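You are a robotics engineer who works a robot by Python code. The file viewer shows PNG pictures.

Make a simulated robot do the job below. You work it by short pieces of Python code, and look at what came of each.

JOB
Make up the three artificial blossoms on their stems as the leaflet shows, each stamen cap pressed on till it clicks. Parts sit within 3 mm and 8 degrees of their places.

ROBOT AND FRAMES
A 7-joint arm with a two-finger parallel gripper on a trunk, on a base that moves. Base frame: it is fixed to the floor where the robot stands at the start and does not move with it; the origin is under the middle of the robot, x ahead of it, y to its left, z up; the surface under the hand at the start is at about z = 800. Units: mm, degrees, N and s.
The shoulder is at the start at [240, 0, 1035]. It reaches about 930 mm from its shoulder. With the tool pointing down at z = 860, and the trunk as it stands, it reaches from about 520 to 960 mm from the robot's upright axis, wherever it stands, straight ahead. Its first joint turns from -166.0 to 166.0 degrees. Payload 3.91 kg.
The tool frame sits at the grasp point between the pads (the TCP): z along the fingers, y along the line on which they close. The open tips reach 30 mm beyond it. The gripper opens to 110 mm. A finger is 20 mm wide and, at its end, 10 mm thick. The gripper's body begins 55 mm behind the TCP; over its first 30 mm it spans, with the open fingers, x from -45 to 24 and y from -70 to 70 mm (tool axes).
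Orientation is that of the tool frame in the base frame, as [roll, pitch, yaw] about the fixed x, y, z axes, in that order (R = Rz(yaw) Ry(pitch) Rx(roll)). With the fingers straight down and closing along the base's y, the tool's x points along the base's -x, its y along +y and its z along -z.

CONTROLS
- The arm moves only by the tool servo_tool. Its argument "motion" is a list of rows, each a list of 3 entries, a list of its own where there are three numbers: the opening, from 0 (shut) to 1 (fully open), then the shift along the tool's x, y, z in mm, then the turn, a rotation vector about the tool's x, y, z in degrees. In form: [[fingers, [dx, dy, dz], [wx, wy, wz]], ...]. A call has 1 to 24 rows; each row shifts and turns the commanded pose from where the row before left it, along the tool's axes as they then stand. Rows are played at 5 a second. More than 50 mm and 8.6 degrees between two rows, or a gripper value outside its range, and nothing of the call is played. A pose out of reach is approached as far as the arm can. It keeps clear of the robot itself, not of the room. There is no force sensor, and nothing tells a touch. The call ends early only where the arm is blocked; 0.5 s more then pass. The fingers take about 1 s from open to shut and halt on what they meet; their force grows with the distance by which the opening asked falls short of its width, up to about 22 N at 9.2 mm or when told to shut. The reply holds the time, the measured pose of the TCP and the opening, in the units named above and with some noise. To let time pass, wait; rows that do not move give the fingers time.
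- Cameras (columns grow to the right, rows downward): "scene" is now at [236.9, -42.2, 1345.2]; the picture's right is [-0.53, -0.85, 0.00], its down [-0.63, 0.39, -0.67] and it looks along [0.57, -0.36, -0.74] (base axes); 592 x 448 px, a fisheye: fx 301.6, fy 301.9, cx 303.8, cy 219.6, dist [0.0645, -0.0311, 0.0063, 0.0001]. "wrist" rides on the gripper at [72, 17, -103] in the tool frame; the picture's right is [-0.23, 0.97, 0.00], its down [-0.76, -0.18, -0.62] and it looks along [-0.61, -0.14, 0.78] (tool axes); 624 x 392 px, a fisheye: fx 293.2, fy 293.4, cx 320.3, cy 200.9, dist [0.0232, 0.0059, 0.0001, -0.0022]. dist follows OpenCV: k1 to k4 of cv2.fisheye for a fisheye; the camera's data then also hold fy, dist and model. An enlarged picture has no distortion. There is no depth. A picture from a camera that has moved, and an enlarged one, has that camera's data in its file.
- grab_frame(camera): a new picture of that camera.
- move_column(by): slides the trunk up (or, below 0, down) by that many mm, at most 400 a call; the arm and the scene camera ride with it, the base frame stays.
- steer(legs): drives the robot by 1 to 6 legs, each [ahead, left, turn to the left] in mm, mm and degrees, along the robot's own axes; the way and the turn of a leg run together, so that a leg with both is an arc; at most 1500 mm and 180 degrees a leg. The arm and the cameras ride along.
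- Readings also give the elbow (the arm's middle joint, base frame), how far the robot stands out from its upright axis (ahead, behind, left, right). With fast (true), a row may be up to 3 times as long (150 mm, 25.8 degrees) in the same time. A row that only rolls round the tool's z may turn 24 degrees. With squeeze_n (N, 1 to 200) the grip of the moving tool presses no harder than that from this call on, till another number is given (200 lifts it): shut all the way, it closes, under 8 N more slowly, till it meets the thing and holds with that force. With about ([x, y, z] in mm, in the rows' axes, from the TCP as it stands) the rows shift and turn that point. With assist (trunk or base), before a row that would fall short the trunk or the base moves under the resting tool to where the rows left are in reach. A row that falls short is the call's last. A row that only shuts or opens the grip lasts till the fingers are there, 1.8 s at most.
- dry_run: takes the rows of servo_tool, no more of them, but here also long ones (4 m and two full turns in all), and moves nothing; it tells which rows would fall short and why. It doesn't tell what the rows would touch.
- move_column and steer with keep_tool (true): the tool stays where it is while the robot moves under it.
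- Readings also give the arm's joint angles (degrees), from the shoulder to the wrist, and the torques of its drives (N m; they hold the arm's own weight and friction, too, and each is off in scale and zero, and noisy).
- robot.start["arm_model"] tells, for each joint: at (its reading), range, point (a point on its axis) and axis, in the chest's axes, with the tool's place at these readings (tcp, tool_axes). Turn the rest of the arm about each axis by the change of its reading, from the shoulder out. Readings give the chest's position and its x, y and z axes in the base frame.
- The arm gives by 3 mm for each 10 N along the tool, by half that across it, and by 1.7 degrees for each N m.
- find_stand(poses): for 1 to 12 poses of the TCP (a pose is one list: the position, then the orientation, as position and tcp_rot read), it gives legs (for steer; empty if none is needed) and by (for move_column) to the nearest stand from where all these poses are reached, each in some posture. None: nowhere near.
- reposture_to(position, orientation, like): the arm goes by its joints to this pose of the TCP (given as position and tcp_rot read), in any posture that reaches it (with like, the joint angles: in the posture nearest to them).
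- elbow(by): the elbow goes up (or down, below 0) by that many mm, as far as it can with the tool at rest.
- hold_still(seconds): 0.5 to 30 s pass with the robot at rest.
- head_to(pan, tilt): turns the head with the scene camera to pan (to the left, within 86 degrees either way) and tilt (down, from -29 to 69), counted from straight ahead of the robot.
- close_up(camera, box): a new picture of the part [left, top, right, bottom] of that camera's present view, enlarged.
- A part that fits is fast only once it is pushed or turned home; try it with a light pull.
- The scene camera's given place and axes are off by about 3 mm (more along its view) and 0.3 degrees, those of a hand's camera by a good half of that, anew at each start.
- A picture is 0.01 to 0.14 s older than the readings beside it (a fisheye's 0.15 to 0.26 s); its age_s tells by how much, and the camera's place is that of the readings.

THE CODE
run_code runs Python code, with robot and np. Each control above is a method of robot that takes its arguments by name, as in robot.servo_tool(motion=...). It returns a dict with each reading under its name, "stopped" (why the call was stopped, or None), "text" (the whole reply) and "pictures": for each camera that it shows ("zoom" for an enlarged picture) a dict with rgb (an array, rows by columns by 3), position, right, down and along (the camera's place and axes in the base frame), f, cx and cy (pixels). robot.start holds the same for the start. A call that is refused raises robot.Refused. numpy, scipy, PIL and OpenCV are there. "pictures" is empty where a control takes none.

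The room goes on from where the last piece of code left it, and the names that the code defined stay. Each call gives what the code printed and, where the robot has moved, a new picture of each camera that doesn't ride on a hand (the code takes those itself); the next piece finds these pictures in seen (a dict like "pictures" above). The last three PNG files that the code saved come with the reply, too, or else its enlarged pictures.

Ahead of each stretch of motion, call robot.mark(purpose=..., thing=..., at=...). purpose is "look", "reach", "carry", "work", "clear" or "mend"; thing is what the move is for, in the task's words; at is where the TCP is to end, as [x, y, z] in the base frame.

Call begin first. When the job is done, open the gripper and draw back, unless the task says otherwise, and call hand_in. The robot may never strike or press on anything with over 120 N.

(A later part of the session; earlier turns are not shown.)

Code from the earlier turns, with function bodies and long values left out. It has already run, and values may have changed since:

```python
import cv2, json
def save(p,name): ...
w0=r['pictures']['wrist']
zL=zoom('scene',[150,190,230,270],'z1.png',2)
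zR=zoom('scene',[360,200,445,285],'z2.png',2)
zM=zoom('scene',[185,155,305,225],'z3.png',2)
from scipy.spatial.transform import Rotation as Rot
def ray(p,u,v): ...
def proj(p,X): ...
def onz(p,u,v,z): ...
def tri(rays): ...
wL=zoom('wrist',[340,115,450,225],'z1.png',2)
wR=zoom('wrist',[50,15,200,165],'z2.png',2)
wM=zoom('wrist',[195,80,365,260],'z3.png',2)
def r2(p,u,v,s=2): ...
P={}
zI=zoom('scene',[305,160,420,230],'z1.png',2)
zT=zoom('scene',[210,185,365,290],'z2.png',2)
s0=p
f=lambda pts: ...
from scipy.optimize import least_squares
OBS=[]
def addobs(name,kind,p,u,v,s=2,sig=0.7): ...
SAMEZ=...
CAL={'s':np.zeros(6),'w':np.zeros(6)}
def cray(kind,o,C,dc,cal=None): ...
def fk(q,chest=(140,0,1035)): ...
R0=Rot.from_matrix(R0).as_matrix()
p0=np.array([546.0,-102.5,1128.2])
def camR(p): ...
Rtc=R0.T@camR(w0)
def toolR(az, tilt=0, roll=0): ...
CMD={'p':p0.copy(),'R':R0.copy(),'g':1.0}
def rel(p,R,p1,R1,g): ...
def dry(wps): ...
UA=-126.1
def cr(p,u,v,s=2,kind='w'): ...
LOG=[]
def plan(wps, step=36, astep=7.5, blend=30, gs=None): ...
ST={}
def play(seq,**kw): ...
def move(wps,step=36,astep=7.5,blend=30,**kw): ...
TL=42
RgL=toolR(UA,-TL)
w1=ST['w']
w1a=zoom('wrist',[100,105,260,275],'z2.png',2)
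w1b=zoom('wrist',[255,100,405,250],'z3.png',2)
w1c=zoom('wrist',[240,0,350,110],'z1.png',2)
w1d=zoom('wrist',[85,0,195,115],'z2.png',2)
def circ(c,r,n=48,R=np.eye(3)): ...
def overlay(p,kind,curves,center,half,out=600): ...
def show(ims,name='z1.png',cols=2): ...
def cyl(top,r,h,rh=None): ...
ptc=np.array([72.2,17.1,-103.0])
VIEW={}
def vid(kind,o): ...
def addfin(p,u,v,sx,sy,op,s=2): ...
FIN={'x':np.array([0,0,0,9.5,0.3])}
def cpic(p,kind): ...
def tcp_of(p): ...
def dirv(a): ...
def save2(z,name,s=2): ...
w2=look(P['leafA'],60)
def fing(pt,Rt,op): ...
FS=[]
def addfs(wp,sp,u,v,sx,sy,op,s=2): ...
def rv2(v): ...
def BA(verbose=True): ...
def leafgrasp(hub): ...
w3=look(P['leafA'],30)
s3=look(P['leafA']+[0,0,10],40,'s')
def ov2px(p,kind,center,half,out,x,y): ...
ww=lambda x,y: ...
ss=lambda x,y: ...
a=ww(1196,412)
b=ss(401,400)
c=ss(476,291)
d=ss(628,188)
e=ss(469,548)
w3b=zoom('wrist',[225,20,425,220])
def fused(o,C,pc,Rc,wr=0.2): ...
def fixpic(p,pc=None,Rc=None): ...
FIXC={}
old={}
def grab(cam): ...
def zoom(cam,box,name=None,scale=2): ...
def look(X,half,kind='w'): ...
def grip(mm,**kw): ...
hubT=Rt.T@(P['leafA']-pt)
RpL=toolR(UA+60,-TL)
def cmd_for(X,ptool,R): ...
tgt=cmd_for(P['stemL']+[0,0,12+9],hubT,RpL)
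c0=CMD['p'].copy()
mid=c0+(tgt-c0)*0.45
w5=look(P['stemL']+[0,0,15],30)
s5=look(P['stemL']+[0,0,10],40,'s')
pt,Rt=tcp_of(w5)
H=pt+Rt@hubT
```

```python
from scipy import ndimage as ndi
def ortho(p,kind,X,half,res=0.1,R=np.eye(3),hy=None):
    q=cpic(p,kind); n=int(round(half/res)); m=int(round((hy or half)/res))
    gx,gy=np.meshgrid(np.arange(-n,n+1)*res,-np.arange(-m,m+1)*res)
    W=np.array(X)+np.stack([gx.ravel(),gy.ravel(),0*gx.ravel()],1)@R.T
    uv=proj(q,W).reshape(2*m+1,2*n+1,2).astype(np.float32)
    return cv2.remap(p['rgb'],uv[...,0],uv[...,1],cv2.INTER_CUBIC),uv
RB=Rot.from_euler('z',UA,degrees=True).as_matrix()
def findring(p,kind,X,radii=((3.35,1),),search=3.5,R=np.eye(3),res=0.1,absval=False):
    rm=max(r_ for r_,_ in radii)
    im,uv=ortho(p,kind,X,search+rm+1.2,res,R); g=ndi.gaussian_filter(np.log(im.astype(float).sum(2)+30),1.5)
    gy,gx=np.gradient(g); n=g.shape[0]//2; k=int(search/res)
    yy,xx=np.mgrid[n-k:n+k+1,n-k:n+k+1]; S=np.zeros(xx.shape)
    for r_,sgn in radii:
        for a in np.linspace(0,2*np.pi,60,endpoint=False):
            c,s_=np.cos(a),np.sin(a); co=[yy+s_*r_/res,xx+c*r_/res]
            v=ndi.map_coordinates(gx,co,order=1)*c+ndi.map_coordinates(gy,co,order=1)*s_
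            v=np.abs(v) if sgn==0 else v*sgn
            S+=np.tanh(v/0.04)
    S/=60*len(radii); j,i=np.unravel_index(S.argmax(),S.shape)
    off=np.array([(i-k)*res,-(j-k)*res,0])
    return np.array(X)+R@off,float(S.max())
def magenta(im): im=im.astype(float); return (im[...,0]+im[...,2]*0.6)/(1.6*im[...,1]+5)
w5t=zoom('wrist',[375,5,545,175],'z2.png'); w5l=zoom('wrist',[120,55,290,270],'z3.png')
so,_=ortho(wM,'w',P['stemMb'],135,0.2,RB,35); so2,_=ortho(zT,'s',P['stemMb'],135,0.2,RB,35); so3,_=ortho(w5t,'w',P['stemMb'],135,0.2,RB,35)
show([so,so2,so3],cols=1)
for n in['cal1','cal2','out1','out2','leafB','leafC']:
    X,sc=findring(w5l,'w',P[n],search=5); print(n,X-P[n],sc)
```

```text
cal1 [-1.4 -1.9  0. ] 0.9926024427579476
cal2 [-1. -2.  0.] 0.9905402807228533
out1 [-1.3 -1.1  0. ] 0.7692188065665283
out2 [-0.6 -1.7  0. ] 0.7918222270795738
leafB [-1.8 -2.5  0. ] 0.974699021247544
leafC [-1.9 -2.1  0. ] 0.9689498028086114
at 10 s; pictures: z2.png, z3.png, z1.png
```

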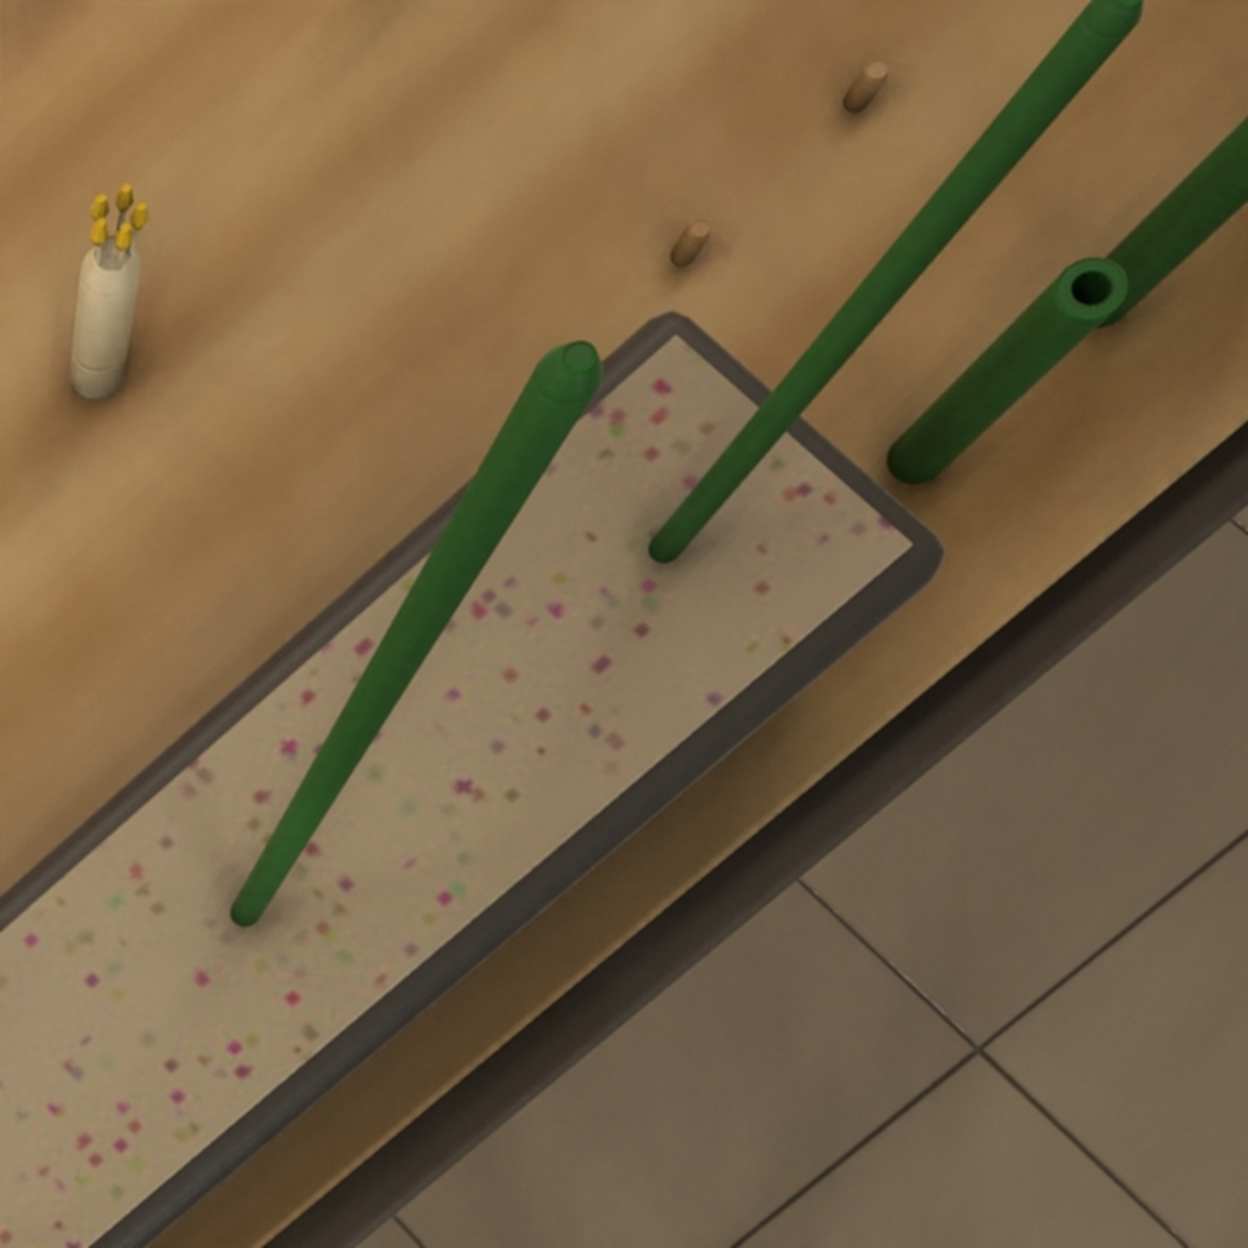

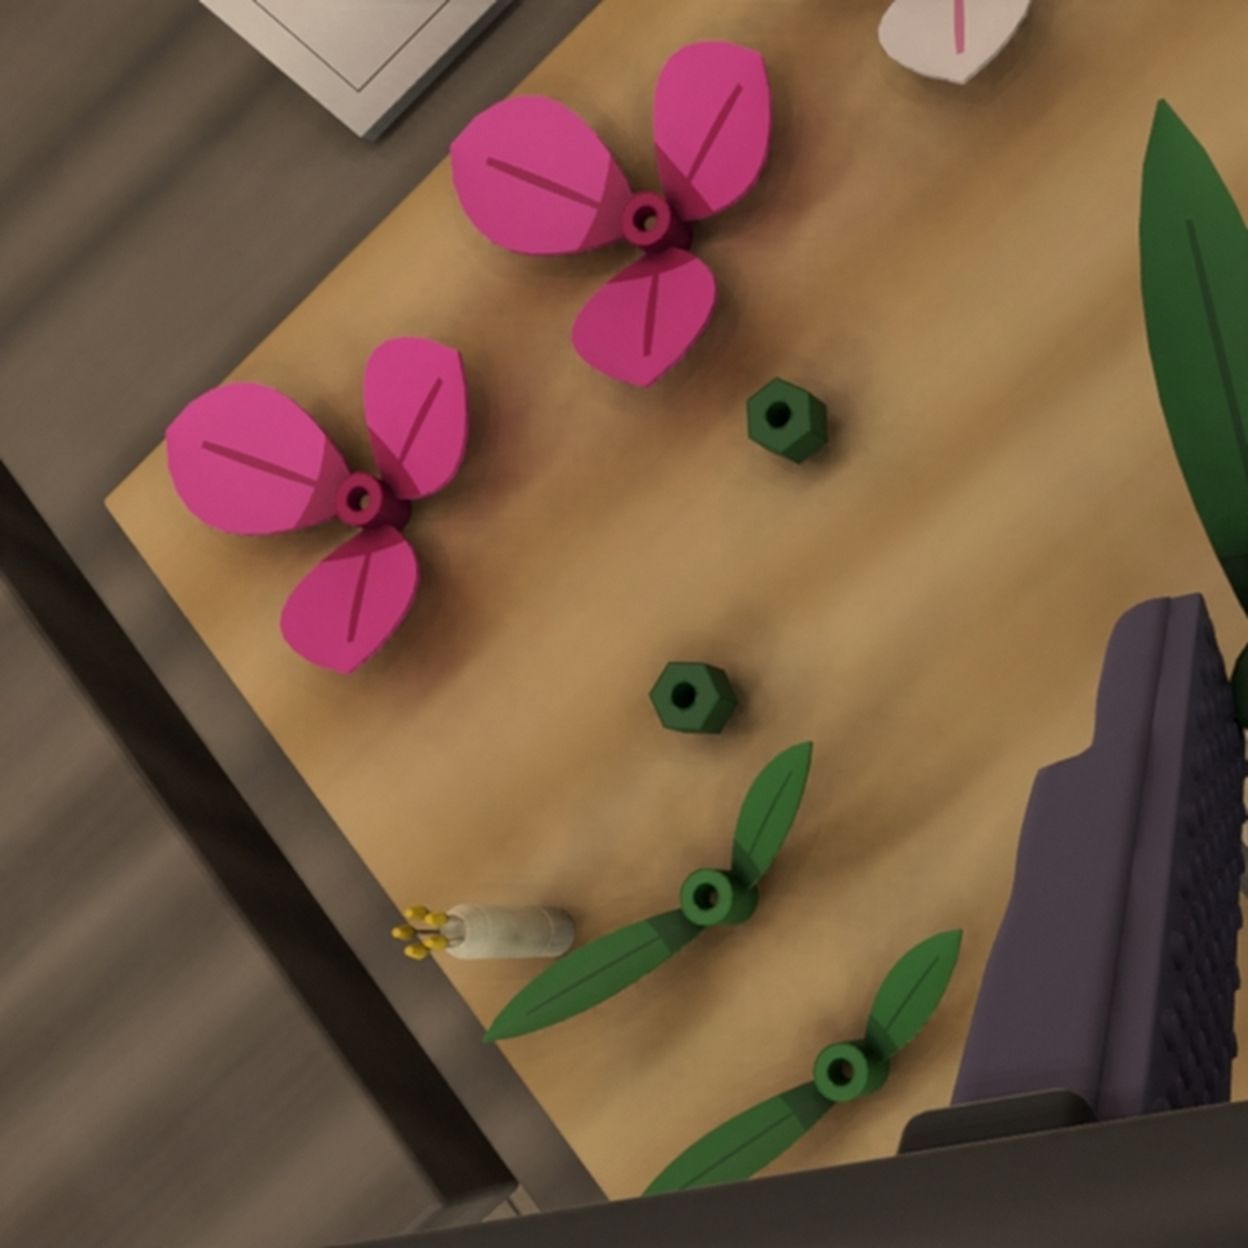

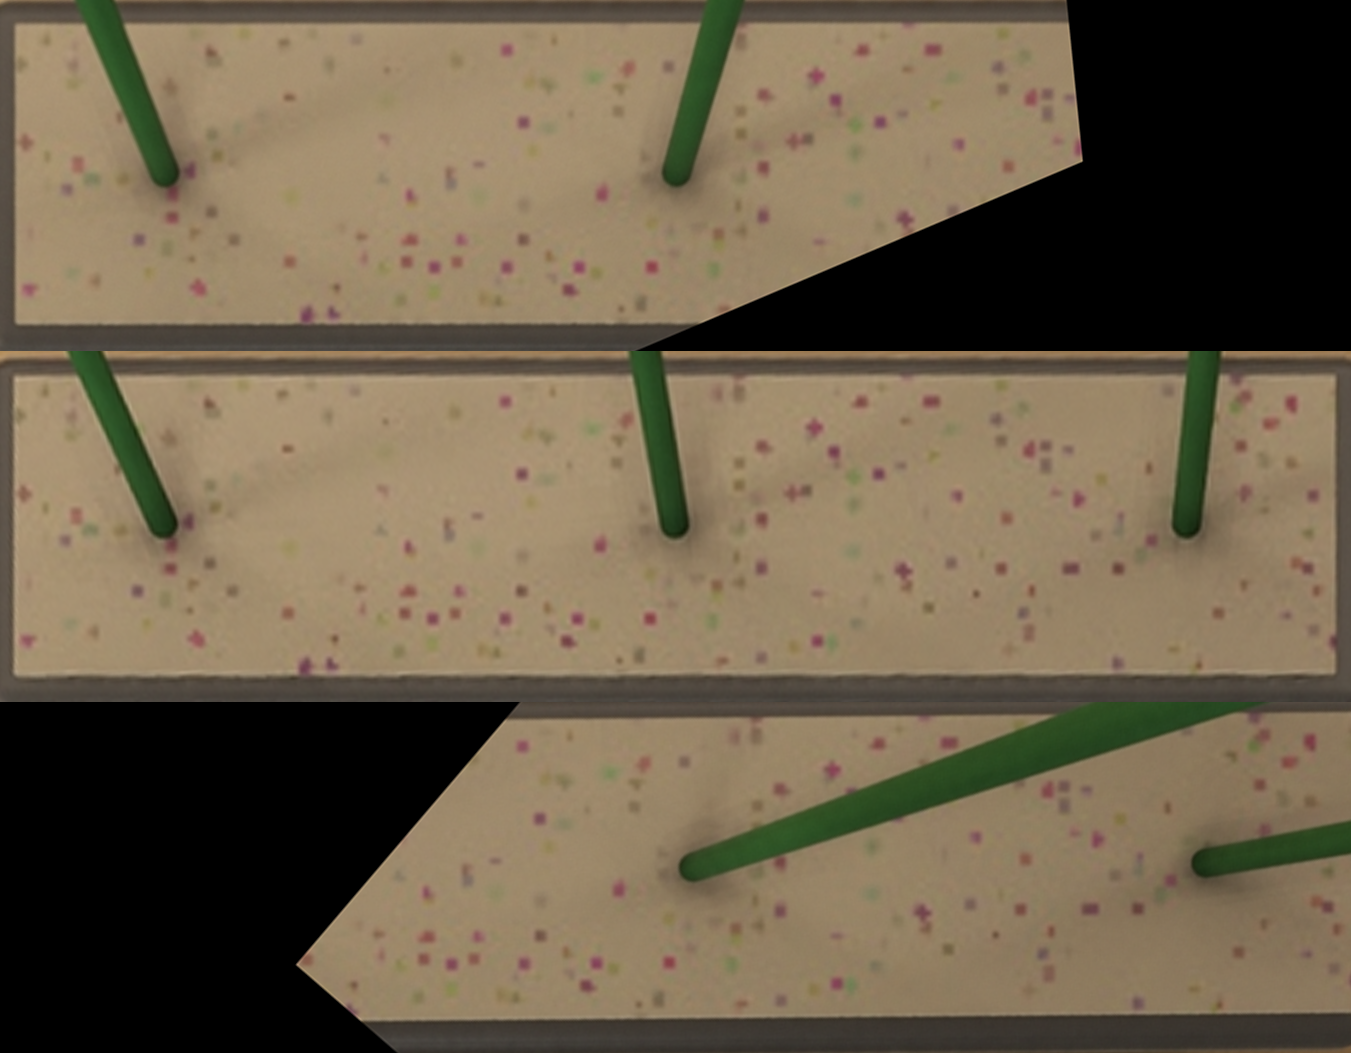

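```python
spx=[(505,401),(521,474),(408,547),(600,544),(433,618),(577,618),(650,618),(814,427),(931,401),(878,473),(957,495),(1078,498),(1001,568),(1118,568),(817,640),(761,567),(1291,403),(1218,612),(1312,495),(1118,662),(288,612),(288,448),(76,515),(27,640),(196,638),(137,591)]
TPL={}
def feat(im):
    im=im.astype(np.float32)+8; return np.dstack([np.log(im[...,1]),2*np.log(im[...,0]/im[...,1])]).astype(np.float32)
for i,(x,y) in enumerate(spx):
    n='k%02d'%i; P[n]=P['stemMb']+RB@[(x-675)*0.2,-(y-526)*0.2,0]
    TPL[n]=feat(ortho(zT,'s',P[n],3.0,0.1,RB)[0])
SAMEZ[5]+=list(TPL)
RINGS={n:None for n in['cal1','cal2','cal3','out1','out2','outW','in1','in2','in3','leafB','leafC','slv1','slv2','slv3']}
def inview(p,kind,X,m):
    q=cpic(p,kind)
    if (X-q['position'])@q['along']<30: return False
    uv=proj(q,[X+d for d in([m,0,0],[-m,0,0],[0,m,0],[0,-m,0])]); H_,W_=p['rgb'].shape[:2]
    return uv.min()>1 and uv[:,0].max()<W_-2 and uv[:,1].max()<H_-2
def findspot(p,kind,n,search):
    im=feat(ortho(p,kind,P[n],3.0+search,0.1,RB)[0]); S=cv2.matchTemplate(im,TPL[n],cv2.TM_CCOEFF_NORMED)
    j,i=np.unravel_index(S.argmax(),S.shape); k=S.shape[0]//2
    return P[n]+RB@[(i-k)*0.1,-(j-k)*0.1,0],float(S.max()) if max(abs(i-k),abs(j-k))<k else 0
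def detect(p,kind,search):
    D=[]; q=cpic(p,kind)
    for n in TPL:
        if inview(p,kind,P[n],4):
            X,sc=findspot(p,kind,n,search)
            if sc>0.85: D.append((n,proj(q,X)))
    for n in RINGS:
        if inview(p,kind,P[n],5):
            X,sc=findring(p,kind,P[n],search=search)
            if sc>0.7: D.append((n,proj(q,X)))
    return D
def posefit(pics,dets,kind,sp=2.0,sr=0.3):
    key=vid(kind,pics[0]['position']); rows=[]
    for p,D in zip(pics,dets):
        for n,uv in D: rows.append((n,camR(p).T@ray(p,*uv)[1]))
    if not rows: return None
    X=np.array([P[n] for n,_ in rows]); d=np.array([d for _,d in rows]); p=pics[0]; c=CAL[kind]
    def res(V,raw=False):
        C=rv2(V[3:]).as_matrix()@camR(p); o=p['position']+V[:3]+C@c[:3]; C=C@rv2(c[3:]).as_matrix()
        e=np.cross((X-o)@C,d)
        if raw: return np.linalg.norm(e,axis=1)
        return np.r_[e.ravel()/0.15,V[:3]/sp,V[3:]/sr]
    s=least_squares(res,VIEW.get(key,np.zeros(6)),loss='soft_l1'); s=least_squares(res,s.x,loss='cauchy',f_scale=2)
    VIEW[key]=s.x; return res(s.x,True)
def locate(pics,kind,add=True,search=4.5,extra=None,quiet=False):
    ex=extra or [[] for _ in pics]
    if search>1.5:
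        dets=[detect(p,kind,search)+e for p,e in zip(pics,ex)]; e=posefit(pics,dets,kind)
    dets=[detect(p,kind,1.5)+e for p,e in zip(pics,ex)]; e=posefit(pics,dets,kind)
    if e is None: print('no landmarks'); return
    if not quiet: print('located',kind,len(e),'rms',np.round(np.sqrt(np.mean(np.minimum(e,1)**2)),2),'max',np.round(e.max(),2),VIEW[vid(kind,pics[0]['position'])])
    if add:
        i=0
        for p,D in zip(pics,dets):
            for n,uv in D:
                if e[i]<1.2:
                    OBS[:]=[o for o in OBS if not(o[0]==n and vid(o[1],o[2])==vid(kind,p['position']))]
                    addobs(n,kind,p,*uv,s=1,sig=0.4)
                i+=1
locate([zT,zM,zL,zR,zI],'s',search=1.5); locate([wM,wL,wR],'w',search=1.5); locate([w1a,w1b,w1c,w1d],'w',search=1.5)
locate([w5t,w5l],'w')
addobs('stemM','w',w5t,579,357); addobs('stemMb','w',w5t,245,912,sig=1); addobs('stemRb','w',w5t,664,548,sig=1); addobs('soilFR','w',w5t,912,545)
addobs('peg1','w',w5t,699,229);addobs('peg2','w',w5t,877,70); addobs('cap2top','w',w5t,118,217,sig=1.5); addobs('cap1top','w',w5l,421,932,sig=1.5)
for n,u,v in[('leafB_tipR',962,930),('leafC_tipR',811,742),('leafC_tipL',484,1041),('out2_tipR',762,54),('out2_tipL',643,386),('out2_tipB',451,148),('outW_tipL',962,83)]: addobs(n,'w',w5l,u,v)
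OBS[:]=[o for o in OBS if not(o[0] in('out2_tipR','out2_tipL') and o[2][2]>1200)]
SAMEZ[9].append('out2_tipB')
SV={'w':(1.2,0.2),'s':(0.2,0.02)}
BA(['leaf','stem','cal','out','in','slv']); print(list(VIEW.values()))
```

```text
located s 62 rms 0.12 max 0.39 [ 0.41 -0.03  0.43  0.02  0.03 -0.01]
located w 36 rms 0.11 max 0.35 [ 0.47  0.44 -0.34 -0.08  0.07 -0.02]
located w 16 rms 0.13 max 0.25 [-0.25 -0.09 -0.16  0.01 -0.09 -0.32]
located w 24 rms 0.12 max 0.39 [ 1.7   3.52 -0.27  0.   -0.01 -0.44]
cal {'s': array([ 1.93, -3.39, -0.22,  0.11, -0.43, -0.18]), 'w': array([-0.76, -0.93,  1.2 , -0.02, -0.  ,  0.09])} sd [1.2  1.15 1.9  0.09 0.1  0.1  0.61 0.79 1.23 0.1  0.1  0.07 0.75 0.61 1.21] cost 39.3 216
fin [-0.29 -0.35 -0.06  9.59  0.91] [0.05 0.12 0.08 0.05 0.06 0.22 0.06 0.16 0.13 0.14 0.32 0.32 0.07 0.08 0.18]
[704.5, 35.2, 965.9] [-0.15 -0.18  0.1   0.01  0.05  0.12]
[236.9, -42.2, 1342.3] [-0.02  0.02 -0.02  0.    0.    0.  ]
[599.7, -103.2, 1124.5] [ 0.72  2.08 -0.18  0.1  -0.06 -0.38]
cal1 [ 806.39 -111.7   822.1 ] [1.05 1.   1.41] [0.06 0.05 0.05 0.07]
cal2 [ 799.49 -183.77  822.11] [1.08 1.05 1.41] [0.07 0.05 0.1  0.05]
cal3 [ 548.59 -523.79  822.11] [1.34 1.79 1.42] [0.05 0.22]
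in1 [ 718.66 -409.97  818.32] [1.24 1.48 1.49] [0.09 0.12]
in1_tipR [ 696.59 -439.82  838.11] [1.38 1.75 1.67] [0.33 0.2 ]
in2 [ 662.57 -486.95  818.29] [1.31 1.68 1.5 ] [1.08 0.03 0.19]
in3 [ 606.58 -563.81  818.31] [1.43 1.92 1.5 ] [0.23 0.02]
leafA [700.1   -0.43 820.34] [0.85 0.93 1.33] [0.21 0.36 0.1  0.12 0.24 0.06 0.1 ]
leafA_tipL [730.81  41.7  843.96] [0.91 0.98 1.36] [0.02 0.05]
leafA_tipR [669.43 -42.66 843.97] [0.83 0.9  1.32] [0.02 0.17 0.02 0.08 0.11 0.08]
leafB [744.61 -32.81 820.33] [0.9  0.94 1.33] [0.13 0.13 0.02 0.05 0.12 0.13]
leafB_tipL [775.38   9.36 843.66] [0.98 0.98 1.38] [0.26 0.1  0.04]
leafB_tipR [713.95 -75.13 843.95] [0.88 0.92 1.34] [0.18 0.19 0.12 0.06 0.28]
leafC [789.23 -65.19 820.34] [1.   0.97 1.33] [0.19 0.09 0.02 0.02]
leafC_tipL [819.82 -23.07 843.89] [1.18 1.01 1.42] [0.03 0.08 0.12]
leafC_tipR [ 758.58 -107.4   844.03] [0.97 0.96 1.37] [0.28 0.22 0.06 0.22]
out1 [ 912.84 -142.48  817.91] [1.32 1.13 1.48] [0.16 0.1  0.17 0.15]
out2 [ 850.98 -227.58  817.92] [1.22 1.16 1.47] [0.35 0.06 0.12 0.09]
out2_tipB [ 899.86 -232.51  828.71] [1.56 1.34 1.59] [0.58 0.18]
out2_tipL [ 831.27 -182.46  828.81] [1.29 1.16 1.58] [0.7  0.29]
out2_tipR [ 821.78 -267.42  828.67] [1.34 1.33 1.59] [0.16 0.05]
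outW [ 789.13 -312.73  817.92] [1.19 1.28 1.47] [0.12 0.1  0.19]
outW_tipL [ 768.84 -267.5   828.61] [1.17 1.24 1.54] [0.19 0.36 0.25]
outW_tipR [ 760.22 -352.8   828.66] [1.31 1.49 1.55] [0.08 0.04]
slv1 [ 444.2  -352.75  853.4 ] [1.14 1.32 1.35] [0.01 0.05 0.04]
slv2 [ 415.87 -391.59  853.4 ] [1.22 1.44 1.35] [0.02 0.1 ]
slv3 [ 387.64 -430.5   893.4 ] [1.31 1.63 1.47] [0.02 0.12]
stemL [ 628.01 -125.13  957.89] [0.87 0.9  1.32] [0.37 0.32]
stemLb [ 628.04 -125.13  858.37] [0.87 0.91 1.31] [0.19 0.14 0.21]
stemM [ 568.13 -207.63  997.99] [0.86 0.98 1.3 ] [0.35 0.25 0.04]
stemMb [ 568.12 -207.63  858.37] [0.87 0.99 1.31] [0.25 0.32 0.07]
stemR [ 508.23 -290.07  957.89] [1.02 1.18 1.32] [0.14 0.23]
stemRb [ 508.22 -290.09  858.38] [1.02 1.18 1.31] [0.35 0.49 0.14]
[array([ 0.04, -0.01,  0.06,  0.  , -0.01,  0.  ]), array([ 0.26, -0.5 , -0.51, -0.06,  0.05,  0.07]), array([-0.6 , -0.36,  0.17,  0.  , -0.05, -0.27]), array([-0.36, -0.11,  0.08,  0.  , -0.01,  0.02]), array([-0.01, -0.02, -0.03, -0.  ,  0.01, -0.  ]), array([-0.15, -0.18,  0.1 ,  0.01,  0.05,  0.12]), array([-0.02,  0.02, -0.02,  0.  ,  0.  ,  0.  ]), array([ 0.72,  2.08, -0.18,  0.1 , -0.06, -0.38])]
at 10 s; pictures: none, as the robot has not moved
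```

```python
pt3,Rt3=tcp_of(w3); hubT=Rt3.T@(P['leafA']-pt3); upT=Rt3.T@np.array([0,0,1.]); tipT=Rt3.T@(P['leafA_tipR']-pt3)
def frame_z(n):
    x=np.cross([0,1,0],n); x/=np.linalg.norm(x); return np.stack([x,np.cross(n,x),n],1)
pt,Rt=tcp_of(w5); up=Rt@upT; H=pt+Rt@hubT
H2,sc=findring(w5,'w',H,radii=((3.35,1),),search=1.5,R=frame_z(up),res=0.05)
print('up',up*57.3,'H2-H',H2-H,sc,'tip pred',proj(cpic(w5l,'w'),pt+Rt@tipT)*2+0.5)
B=H2-12*up
B2,sc=findring(w5,'w',B,radii=((3.35,-1),),search=1.5,R=frame_z(up),res=0.05); print(B2-B,sc)
print('bottom - stem tip',B-P['stemL'])
show([overlay(s5,'s',fing(pt,Rt,13.2)+[circ(P['stemL'],1.5,16),circ(P['stemL']-[0,0,2],3,16)],H-[0,0,10],28,800),overlay(w5,'w',[circ(H2,3.35,24),circ(B,3.35,24),circ(P['stemL']-[0,0,2],3,24),circ(H2,7)],H,12,800)])
```

```text
up [-0.14 -0.18 57.3 ] H2-H [-0.25 -0.85 -0.  ] 0.21244806872710148 tip pred [1162.71  108.32]
[0.5  0.35 0.  ] 0.44113189681658027
bottom - stem tip [0.92 2.   8.79]
at 10 s; pictures: z1.png
```

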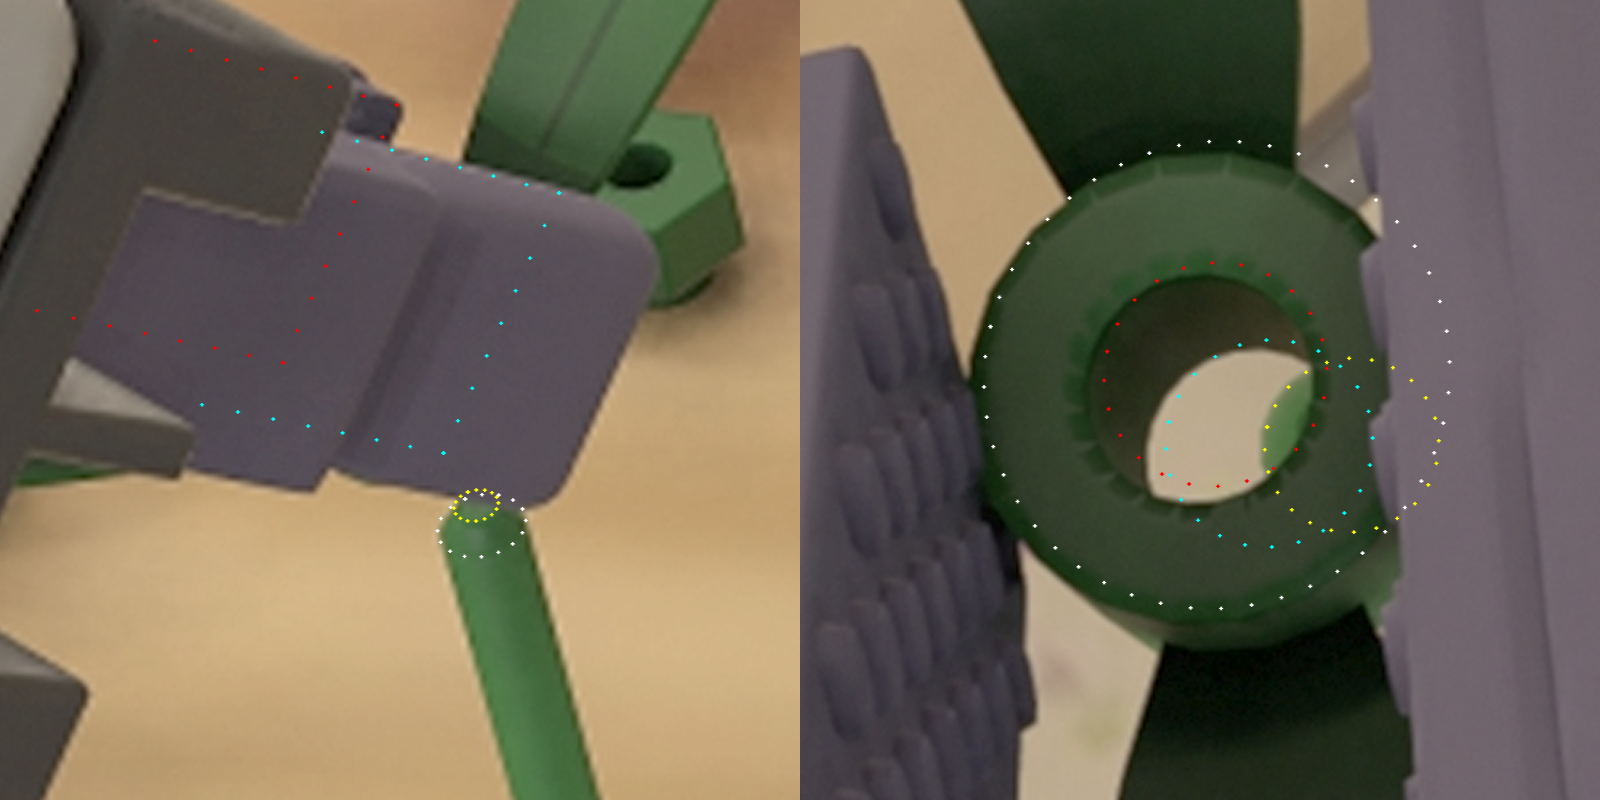

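```python
def px_on_plane(p,kind,uv,X,n=np.array([0,0,1.])):
    o,d=ray(cpic(p,kind),*uv); return o+d*((X-o)@n)/(d@n)
H3=px_on_plane(w5,'w',ov2px(w5,'w',H,12,800,401,389),H,up); print(H3-H)
hubT=Rt.T@(H3-pt); B=H3-12*up
d=P['stemL']+[0,0,1.5]-B; print(d)
c0=CMD['p'].copy()
r=move([(c0+d*[1,1,0.5],RpL,None),(c0+d,RpL,None)],step=5,blend=2)
def survey(add=False,search=3,boxes=([375,5,545,175],[120,55,290,270])):
    pics=[zoom('wrist',list(b)) for b in boxes]
    key=vid('w',pics[0]['position'])
    if key not in VIEW: VIEW[key]=ST.get('V',np.zeros(6)).copy()
    locate(pics,'w',add=add,search=search); ST['V']=VIEW[key].copy()
    return tcp_of(pics[0])
ST['V']=VIEW[vid('w',w5['position'])].copy()
pt,Rt=survey(); up=Rt@upT; H=pt+Rt@hubT; B=H-12*up; print('bottom - tip',B-P['stemL'])
w6=look(H,16)
show([overlay(w6,'w',[circ(H,3.35,24),circ(B,3.35,24),circ(P['stemL']-[0,0,2],3,24),circ(H,7)],H,12,800)],cols=1)
```

```text
[ 0.05 -0.33 -0.  ]
[-1.22 -2.52 -7.29]
t 10.9 rows 4 cmd [ 620.66 -112.77  992.38] cam-cmd [ 0.42  1.07 -0.16] [ 0.13 -0.09 -0.36] read-cmd [-0.56 -0.13  0.22] open 13.2 
   q [-74.3, 110.7, 77.7, 134.5, 61.8, 42.2, 7.6] tq [0.65, 10.0, -7.2, -3.15, 0.04, -0.86, -0.19]
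located w 23 rms 0.08 max 0.25 [-1.1  -0.72  0.32 -0.05 -0.09 -0.07]
bottom - tip [-1.37 -2.93  2.09]
at 11 s; pictures: scene, z1.png
```

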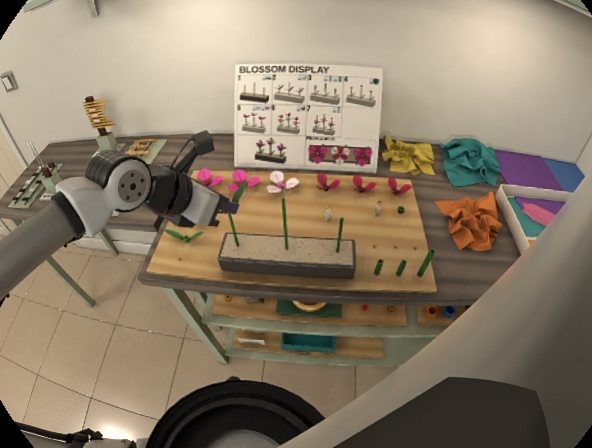

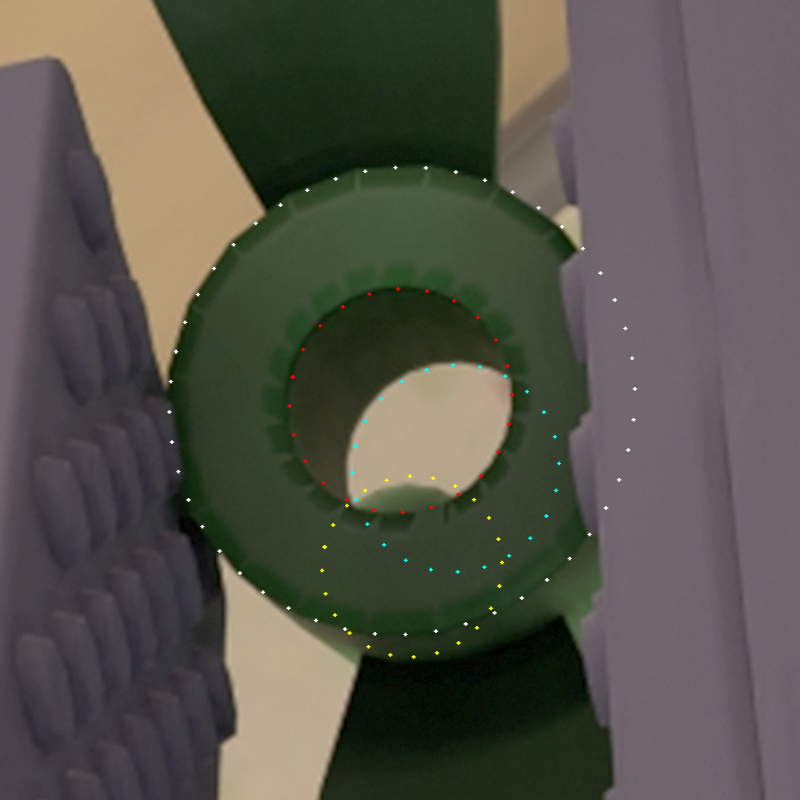

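```python
for L in LOG:
    pf,Rf,_=fk(L[6]); print('fk-cmd',pf-L[0],'read-cmd',np.array(L[4])-L[0])
for i in range(2):
    r=robot.hold_still(seconds=0.5); print(r['time'],np.array(r['position'])-CMD['p'],r['joint angles'],fk(r['joint angles'])[0]-CMD['p'],r['chest position'],r['robot x, y, heading'])
    pt,Rt=survey(); up=Rt@upT; H=pt+Rt@hubT; B=H-12*up; print('bottom - tip',B-P['stemL'],'true-cmd',pt-Rt@FIN['x'][:3]-CMD['p'])
pt_,Rt_=tcp_of(w5); print('before',pt_-Rt_@FIN['x'][:3]-LOG[-2][0])
```

```text
fk-cmd [ 0.1  -0.17  0.89] read-cmd [-0.81 -0.19  1.67]
fk-cmd [-0.49 -0.02  0.98] read-cmd [-1.36  0.78 -1.78]
fk-cmd [-0.11  0.86  3.01] read-cmd [-0.55  1.04 -0.05]
fk-cmd [-0.11  0.86  3.01] read-cmd [-0.55  1.04  0.25]
fk-cmd [-0.9   1.12  1.58] read-cmd [-0.87  1.24 -0.27]
fk-cmd [-0.28  0.24  0.23] read-cmd [-0.56 -0.13  0.22]
11.4 [-0.56 -0.23  0.32] [-74.3, 110.7, 77.7, 134.5, 61.8, 42.2, 7.6] [-0.28  0.24  0.23] [139.6, -1.3, 1035.6] [-1.6, 0.6, 0.0]
located w 23 rms 0.05 max 0.11 [-0.31 -0.9  -0.97  0.02 -0.04 -0.05]
bottom - tip [-0.7  -2.94  0.76] true-cmd [-0.19 -0.77 -0.95]
11.9 [-0.56 -0.23  0.32] [-74.3, 110.7, 77.7, 134.5, 61.7, 42.2, 7.6] [-0.49  0.13  0.25] [139.6, -1.3, 1035.7] [-1.6, 0.6, 0.0]
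located w 23 rms 0.04 max 0.11 [-0.26 -0.86 -0.95  0.01 -0.04 -0.05]
bottom - tip [-0.67 -2.91  0.8 ] true-cmd [-0.14 -0.74 -0.92]
before [ 0.56  2.17 -0.2 ]
at 12 s; pictures: scene, 084_zoom.png, 086_zoom.png, 087_zoom.png
```

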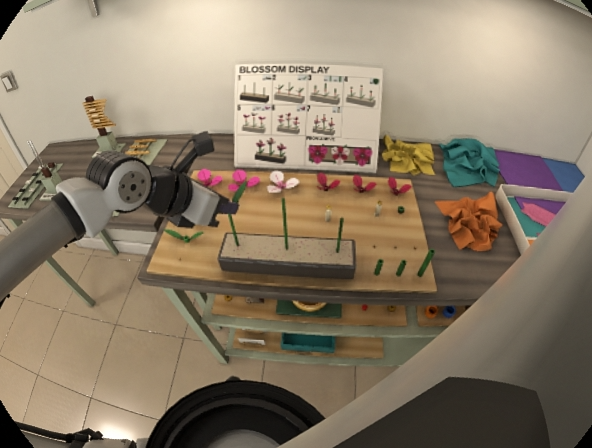

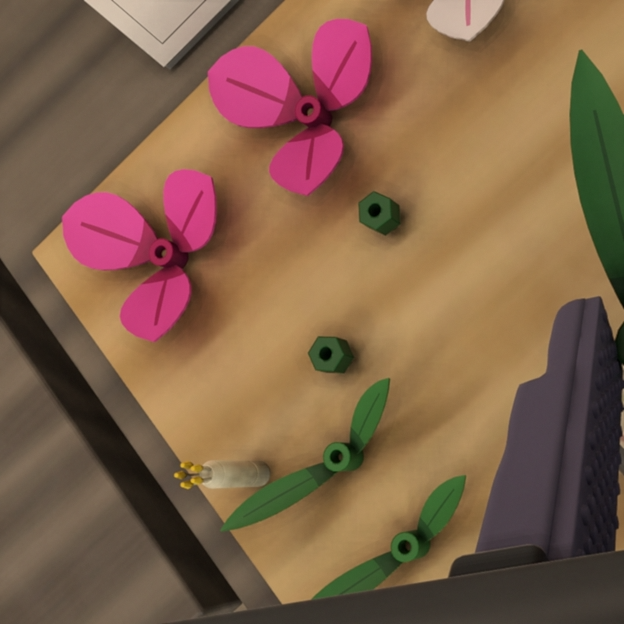

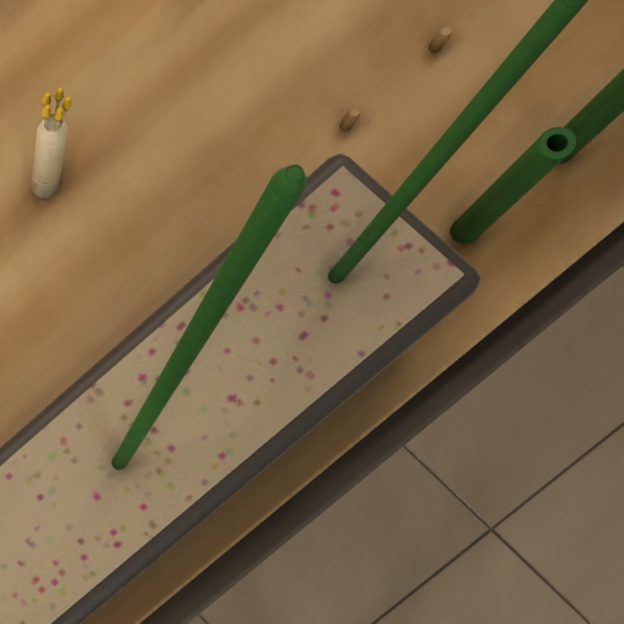

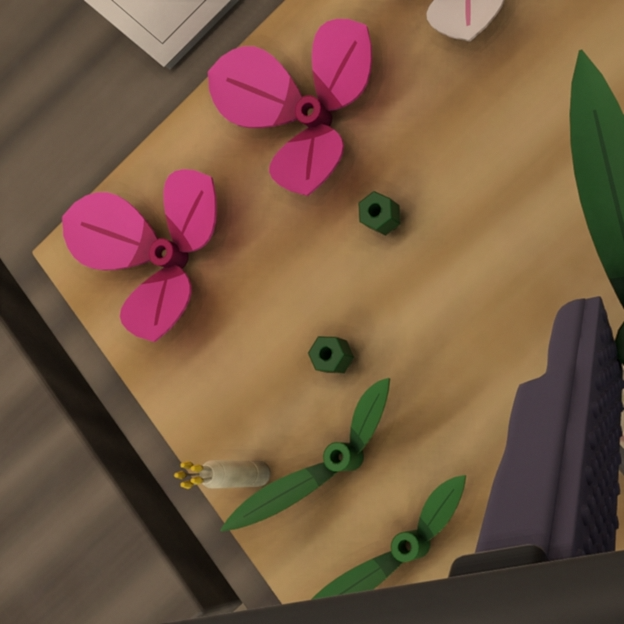

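```python
pt,Rt=survey(add=True)
def settle():
    r=robot.hold_still(seconds=0.5); ST['r']=r; return r
d=(P['stemL']-B)*[1,1,0]+[0,0,0.2]
r=move([(CMD['p']+d,RpL,None)],step=5); r=settle()
pt,Rt=survey(add=True); up=Rt@upT; H=pt+Rt@hubT; B=H-12*up; print('bottom - tip',B-P['stemL'],'true-cmd',pt-Rt@FIN['x'][:3]-CMD['p'],'read-cmd',np.array(r['position'])-CMD['p'],up*57.3)
w6=look(H,16)
show([overlay(w6,'w',[circ(H,3.35,24),circ(B,3.35,24),circ(P['stemL']-[0,0,2],3,24),circ(H,7),circ(P['stemL'],1.5,12)],H,12,800)],cols=1)
```

```text
located w 23 rms 0.05 max 0.13 [-0.22 -0.96 -0.91  0.03 -0.03 -0.05]
t 12.6 rows 2 cmd [ 621.32 -109.86  992.58] cam-cmd [ 0.16  0.22 -0.35] [ 0.18 -0.13 -0.19] read-cmd [-0.62 -0.04 -0.08] open 13.2 
   q [-74.6, 110.4, 77.6, 134.4, 61.6, 42.5, 8.1] tq [0.77, 10.09, -7.32, -3.27, -0.08, -0.71, -0.11]
located w 24 rms 0.09 max 0.33 [-0.72 -0.6  -1.28 -0.09 -0.07 -0.09]
bottom - tip [-0.42 -0.18  0.63] true-cmd [-0.6  -0.88 -1.3 ] read-cmd [-0.62 -0.14 -0.18] [-0.15 -0.06 57.3 ]
at 13 s; pictures: scene, z1.png
```

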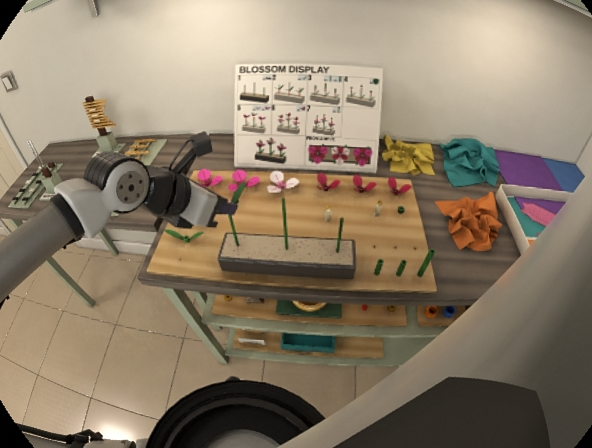

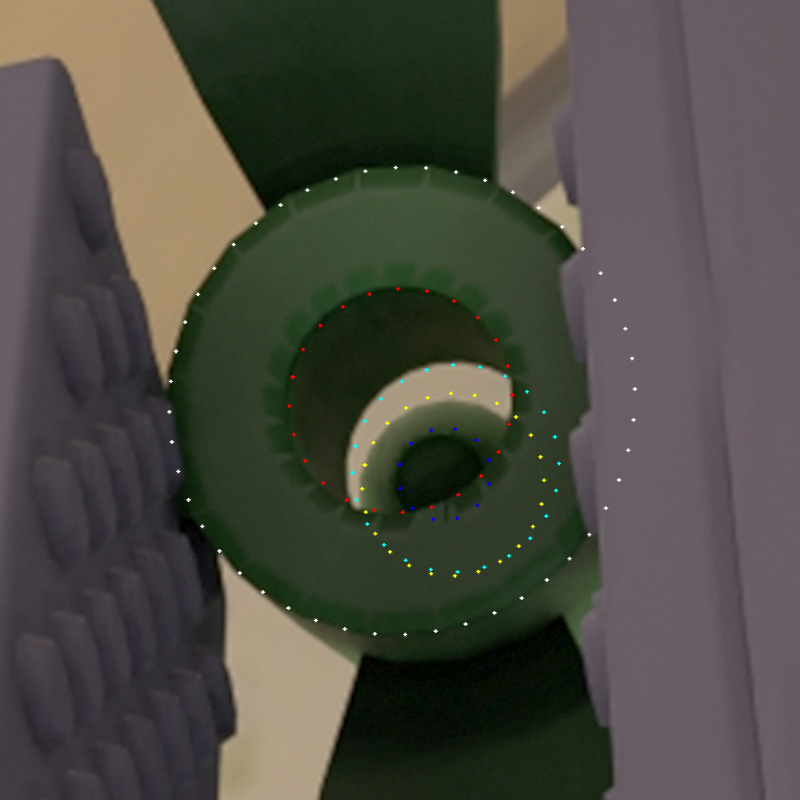

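```python
c0=CMD['p'].copy()+[0.3,0.35,0]
r=move([(c0-[0,0,1],RpL,None),(c0-[0,0,45],RpL,None)],step=7,blend=1); r=settle()
save(grab('wrist'),'z2.png')
pt,Rt=survey(boxes=([355,0,545,190],[100,55,290,270])); up=Rt@upT; H=pt+Rt@hubT; B=H-12*up; print('bottom - tip',B-P['stemL'],'true-cmd',pt-Rt@FIN['x'][:3]-CMD['p'],'read-cmd',np.array(r['position'])-CMD['p'],up*57.3)
w6=look(H,25); s6=look(H,70,'s')
show([overlay(w6,'w',[circ(H,3.35,24),circ(P['stemL']-[0,0,2],3,24),circ(H,7),circ(P['stemL'],1.5,12)],H,20,800),overlay(s6,'s',[circ(P['stemL'],1.5,12),circ(P['stemLb'],3,12)],H,70,800)])
```

```text
t 15.2 rows 9 cmd [ 621.62 -109.51  947.58] cam-cmd [1.82 0.3  0.35] [ 0.04 -0.07 -0.37] read-cmd [-0.02  0.81 -0.98] open 13.2 
   q [-73.4, 109.6, 85.4, 136.3, 68.3, 37.2, 7.0] tq [0.46, 10.98, -7.42, -1.96, 0.03, -0.85, -0.16]
located w 24 rms 0.05 max 0.13 [-0.37 -0.94 -1.43  0.04 -0.01 -0.05]
bottom - tip [  0.39   0.23 -44.39] true-cmd [-0.04 -0.87 -1.29] read-cmd [-0.12  0.81 -0.78] [-0.08 -0.15 57.3 ]
at 16 s; pictures: scene, z2.png, z1.png
```

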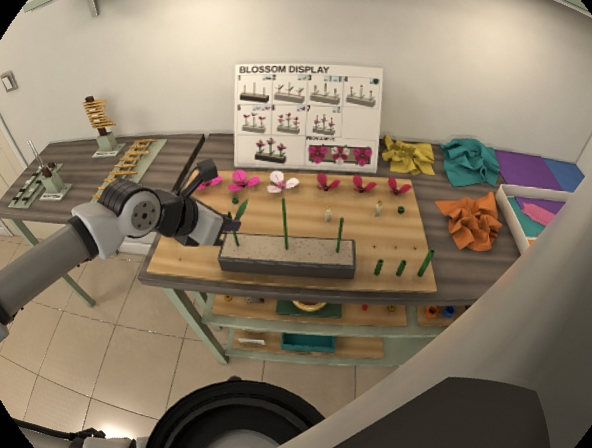

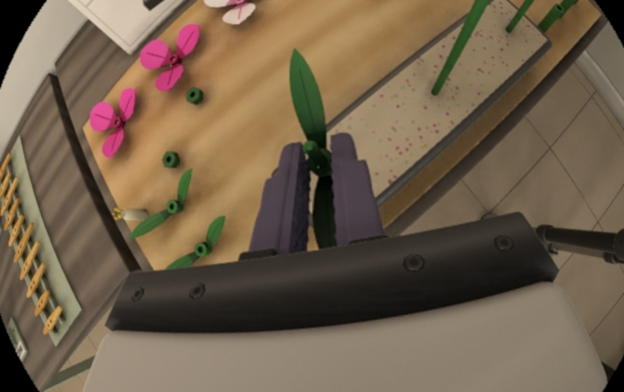

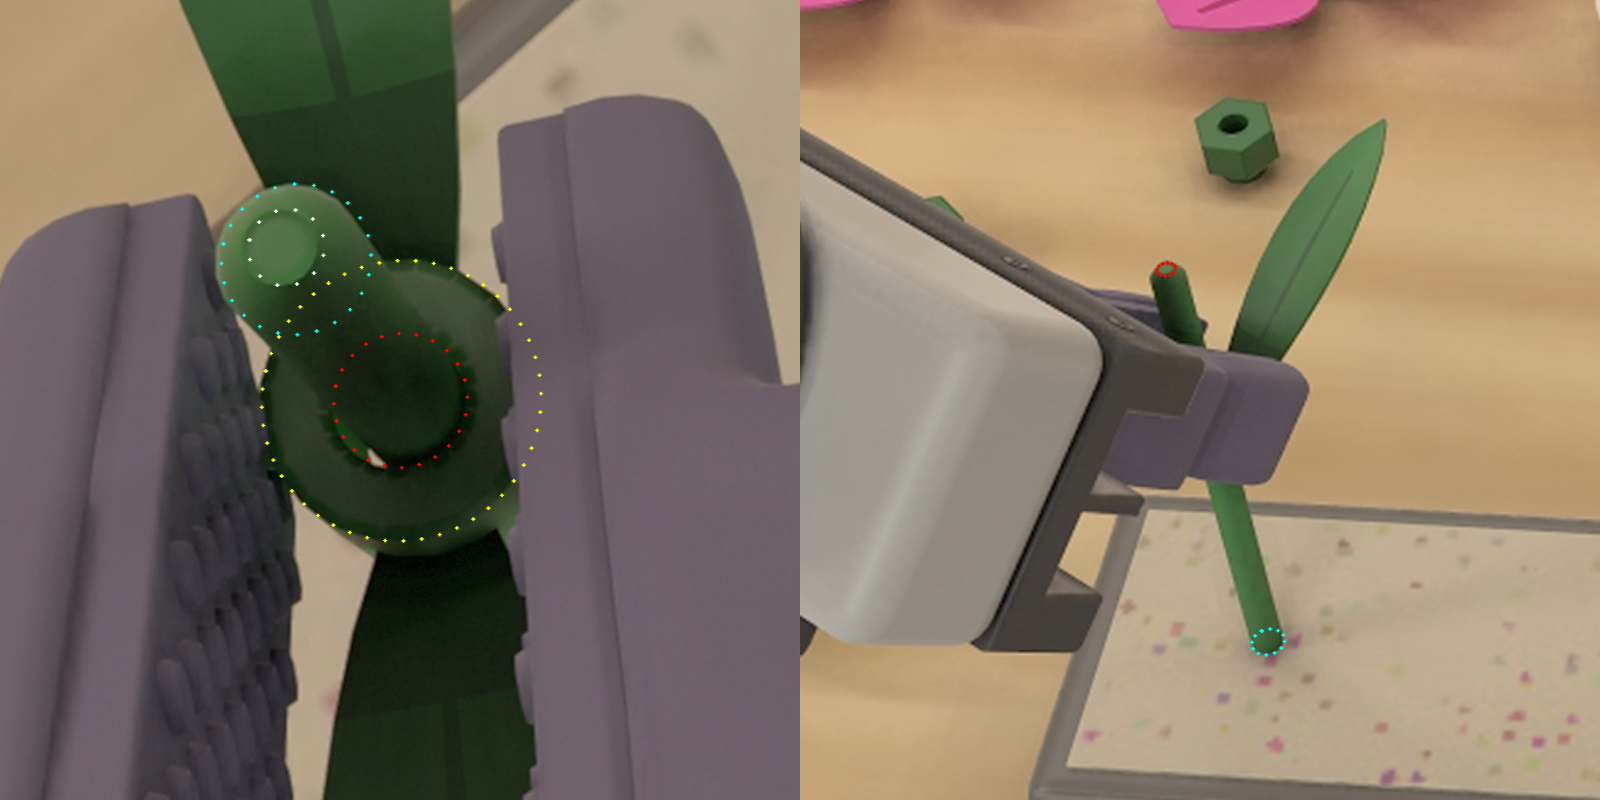

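```python
c0=CMD['p'].copy(); dz=P['stemLb'][2]+0.3-B[2]
r=move([(c0+[-0.3,-0.2,dz],RpL,None)],step=10); r=settle()
wf=grab('wrist'); save(wf,'z2.png')
pt,Rt=survey(boxes=([345,0,545,200],[75,40,285,270]),add=True); up=Rt@upT; H=pt+Rt@hubT; B=H-12*up; print('bottom - soil',B-P['stemLb'],'true-cmd',pt-Rt@FIN['x'][:3]-CMD['p'],'read-cmd',np.array(r['position'])-CMD['p'],up*57.3)
w7=look(H+25*dirv(UA+60),45); s7=look(H,60,'s')
T=P['stemLb']+52.2*dirv(UA+60)+[0,0,35.6]
show([overlay(w7,'w',[circ(H,7),circ(P['stemL'],1.5,12),circ(T,0.6,8)],H+25*dirv(UA+60),50,800),overlay(s7,'s',[circ(P['stemL'],1.5,12),circ(P['stemLb'],7,24),circ(T,0.6,8)],H,60,800)])
```

```text
t 17.7 rows 8 cmd [ 621.32 -109.71  892.75] cam-cmd [0.97 0.23 0.12] [ 0.16 -0.23 -0.22] read-cmd [-0.42  1.21 -0.25] open 13.2 
   q [-70.9, 108.8, 95.6, 137.6, 78.4, 30.5, 3.9] tq [0.63, 11.08, -7.4, -0.93, 0.0, -0.76, -0.15]
located w 21 rms 0.05 max 0.1 [-0.42 -0.73 -1.81  0.02  0.02 -0.11]
bottom - soil [-0.2   0.14 -0.15] true-cmd [-0.31 -0.76 -1.74] read-cmd [-0.42  1.21 -0.15] [-0.09 -0.16 57.3 ]
at 18 s; pictures: scene, z2.png, z1.png
```

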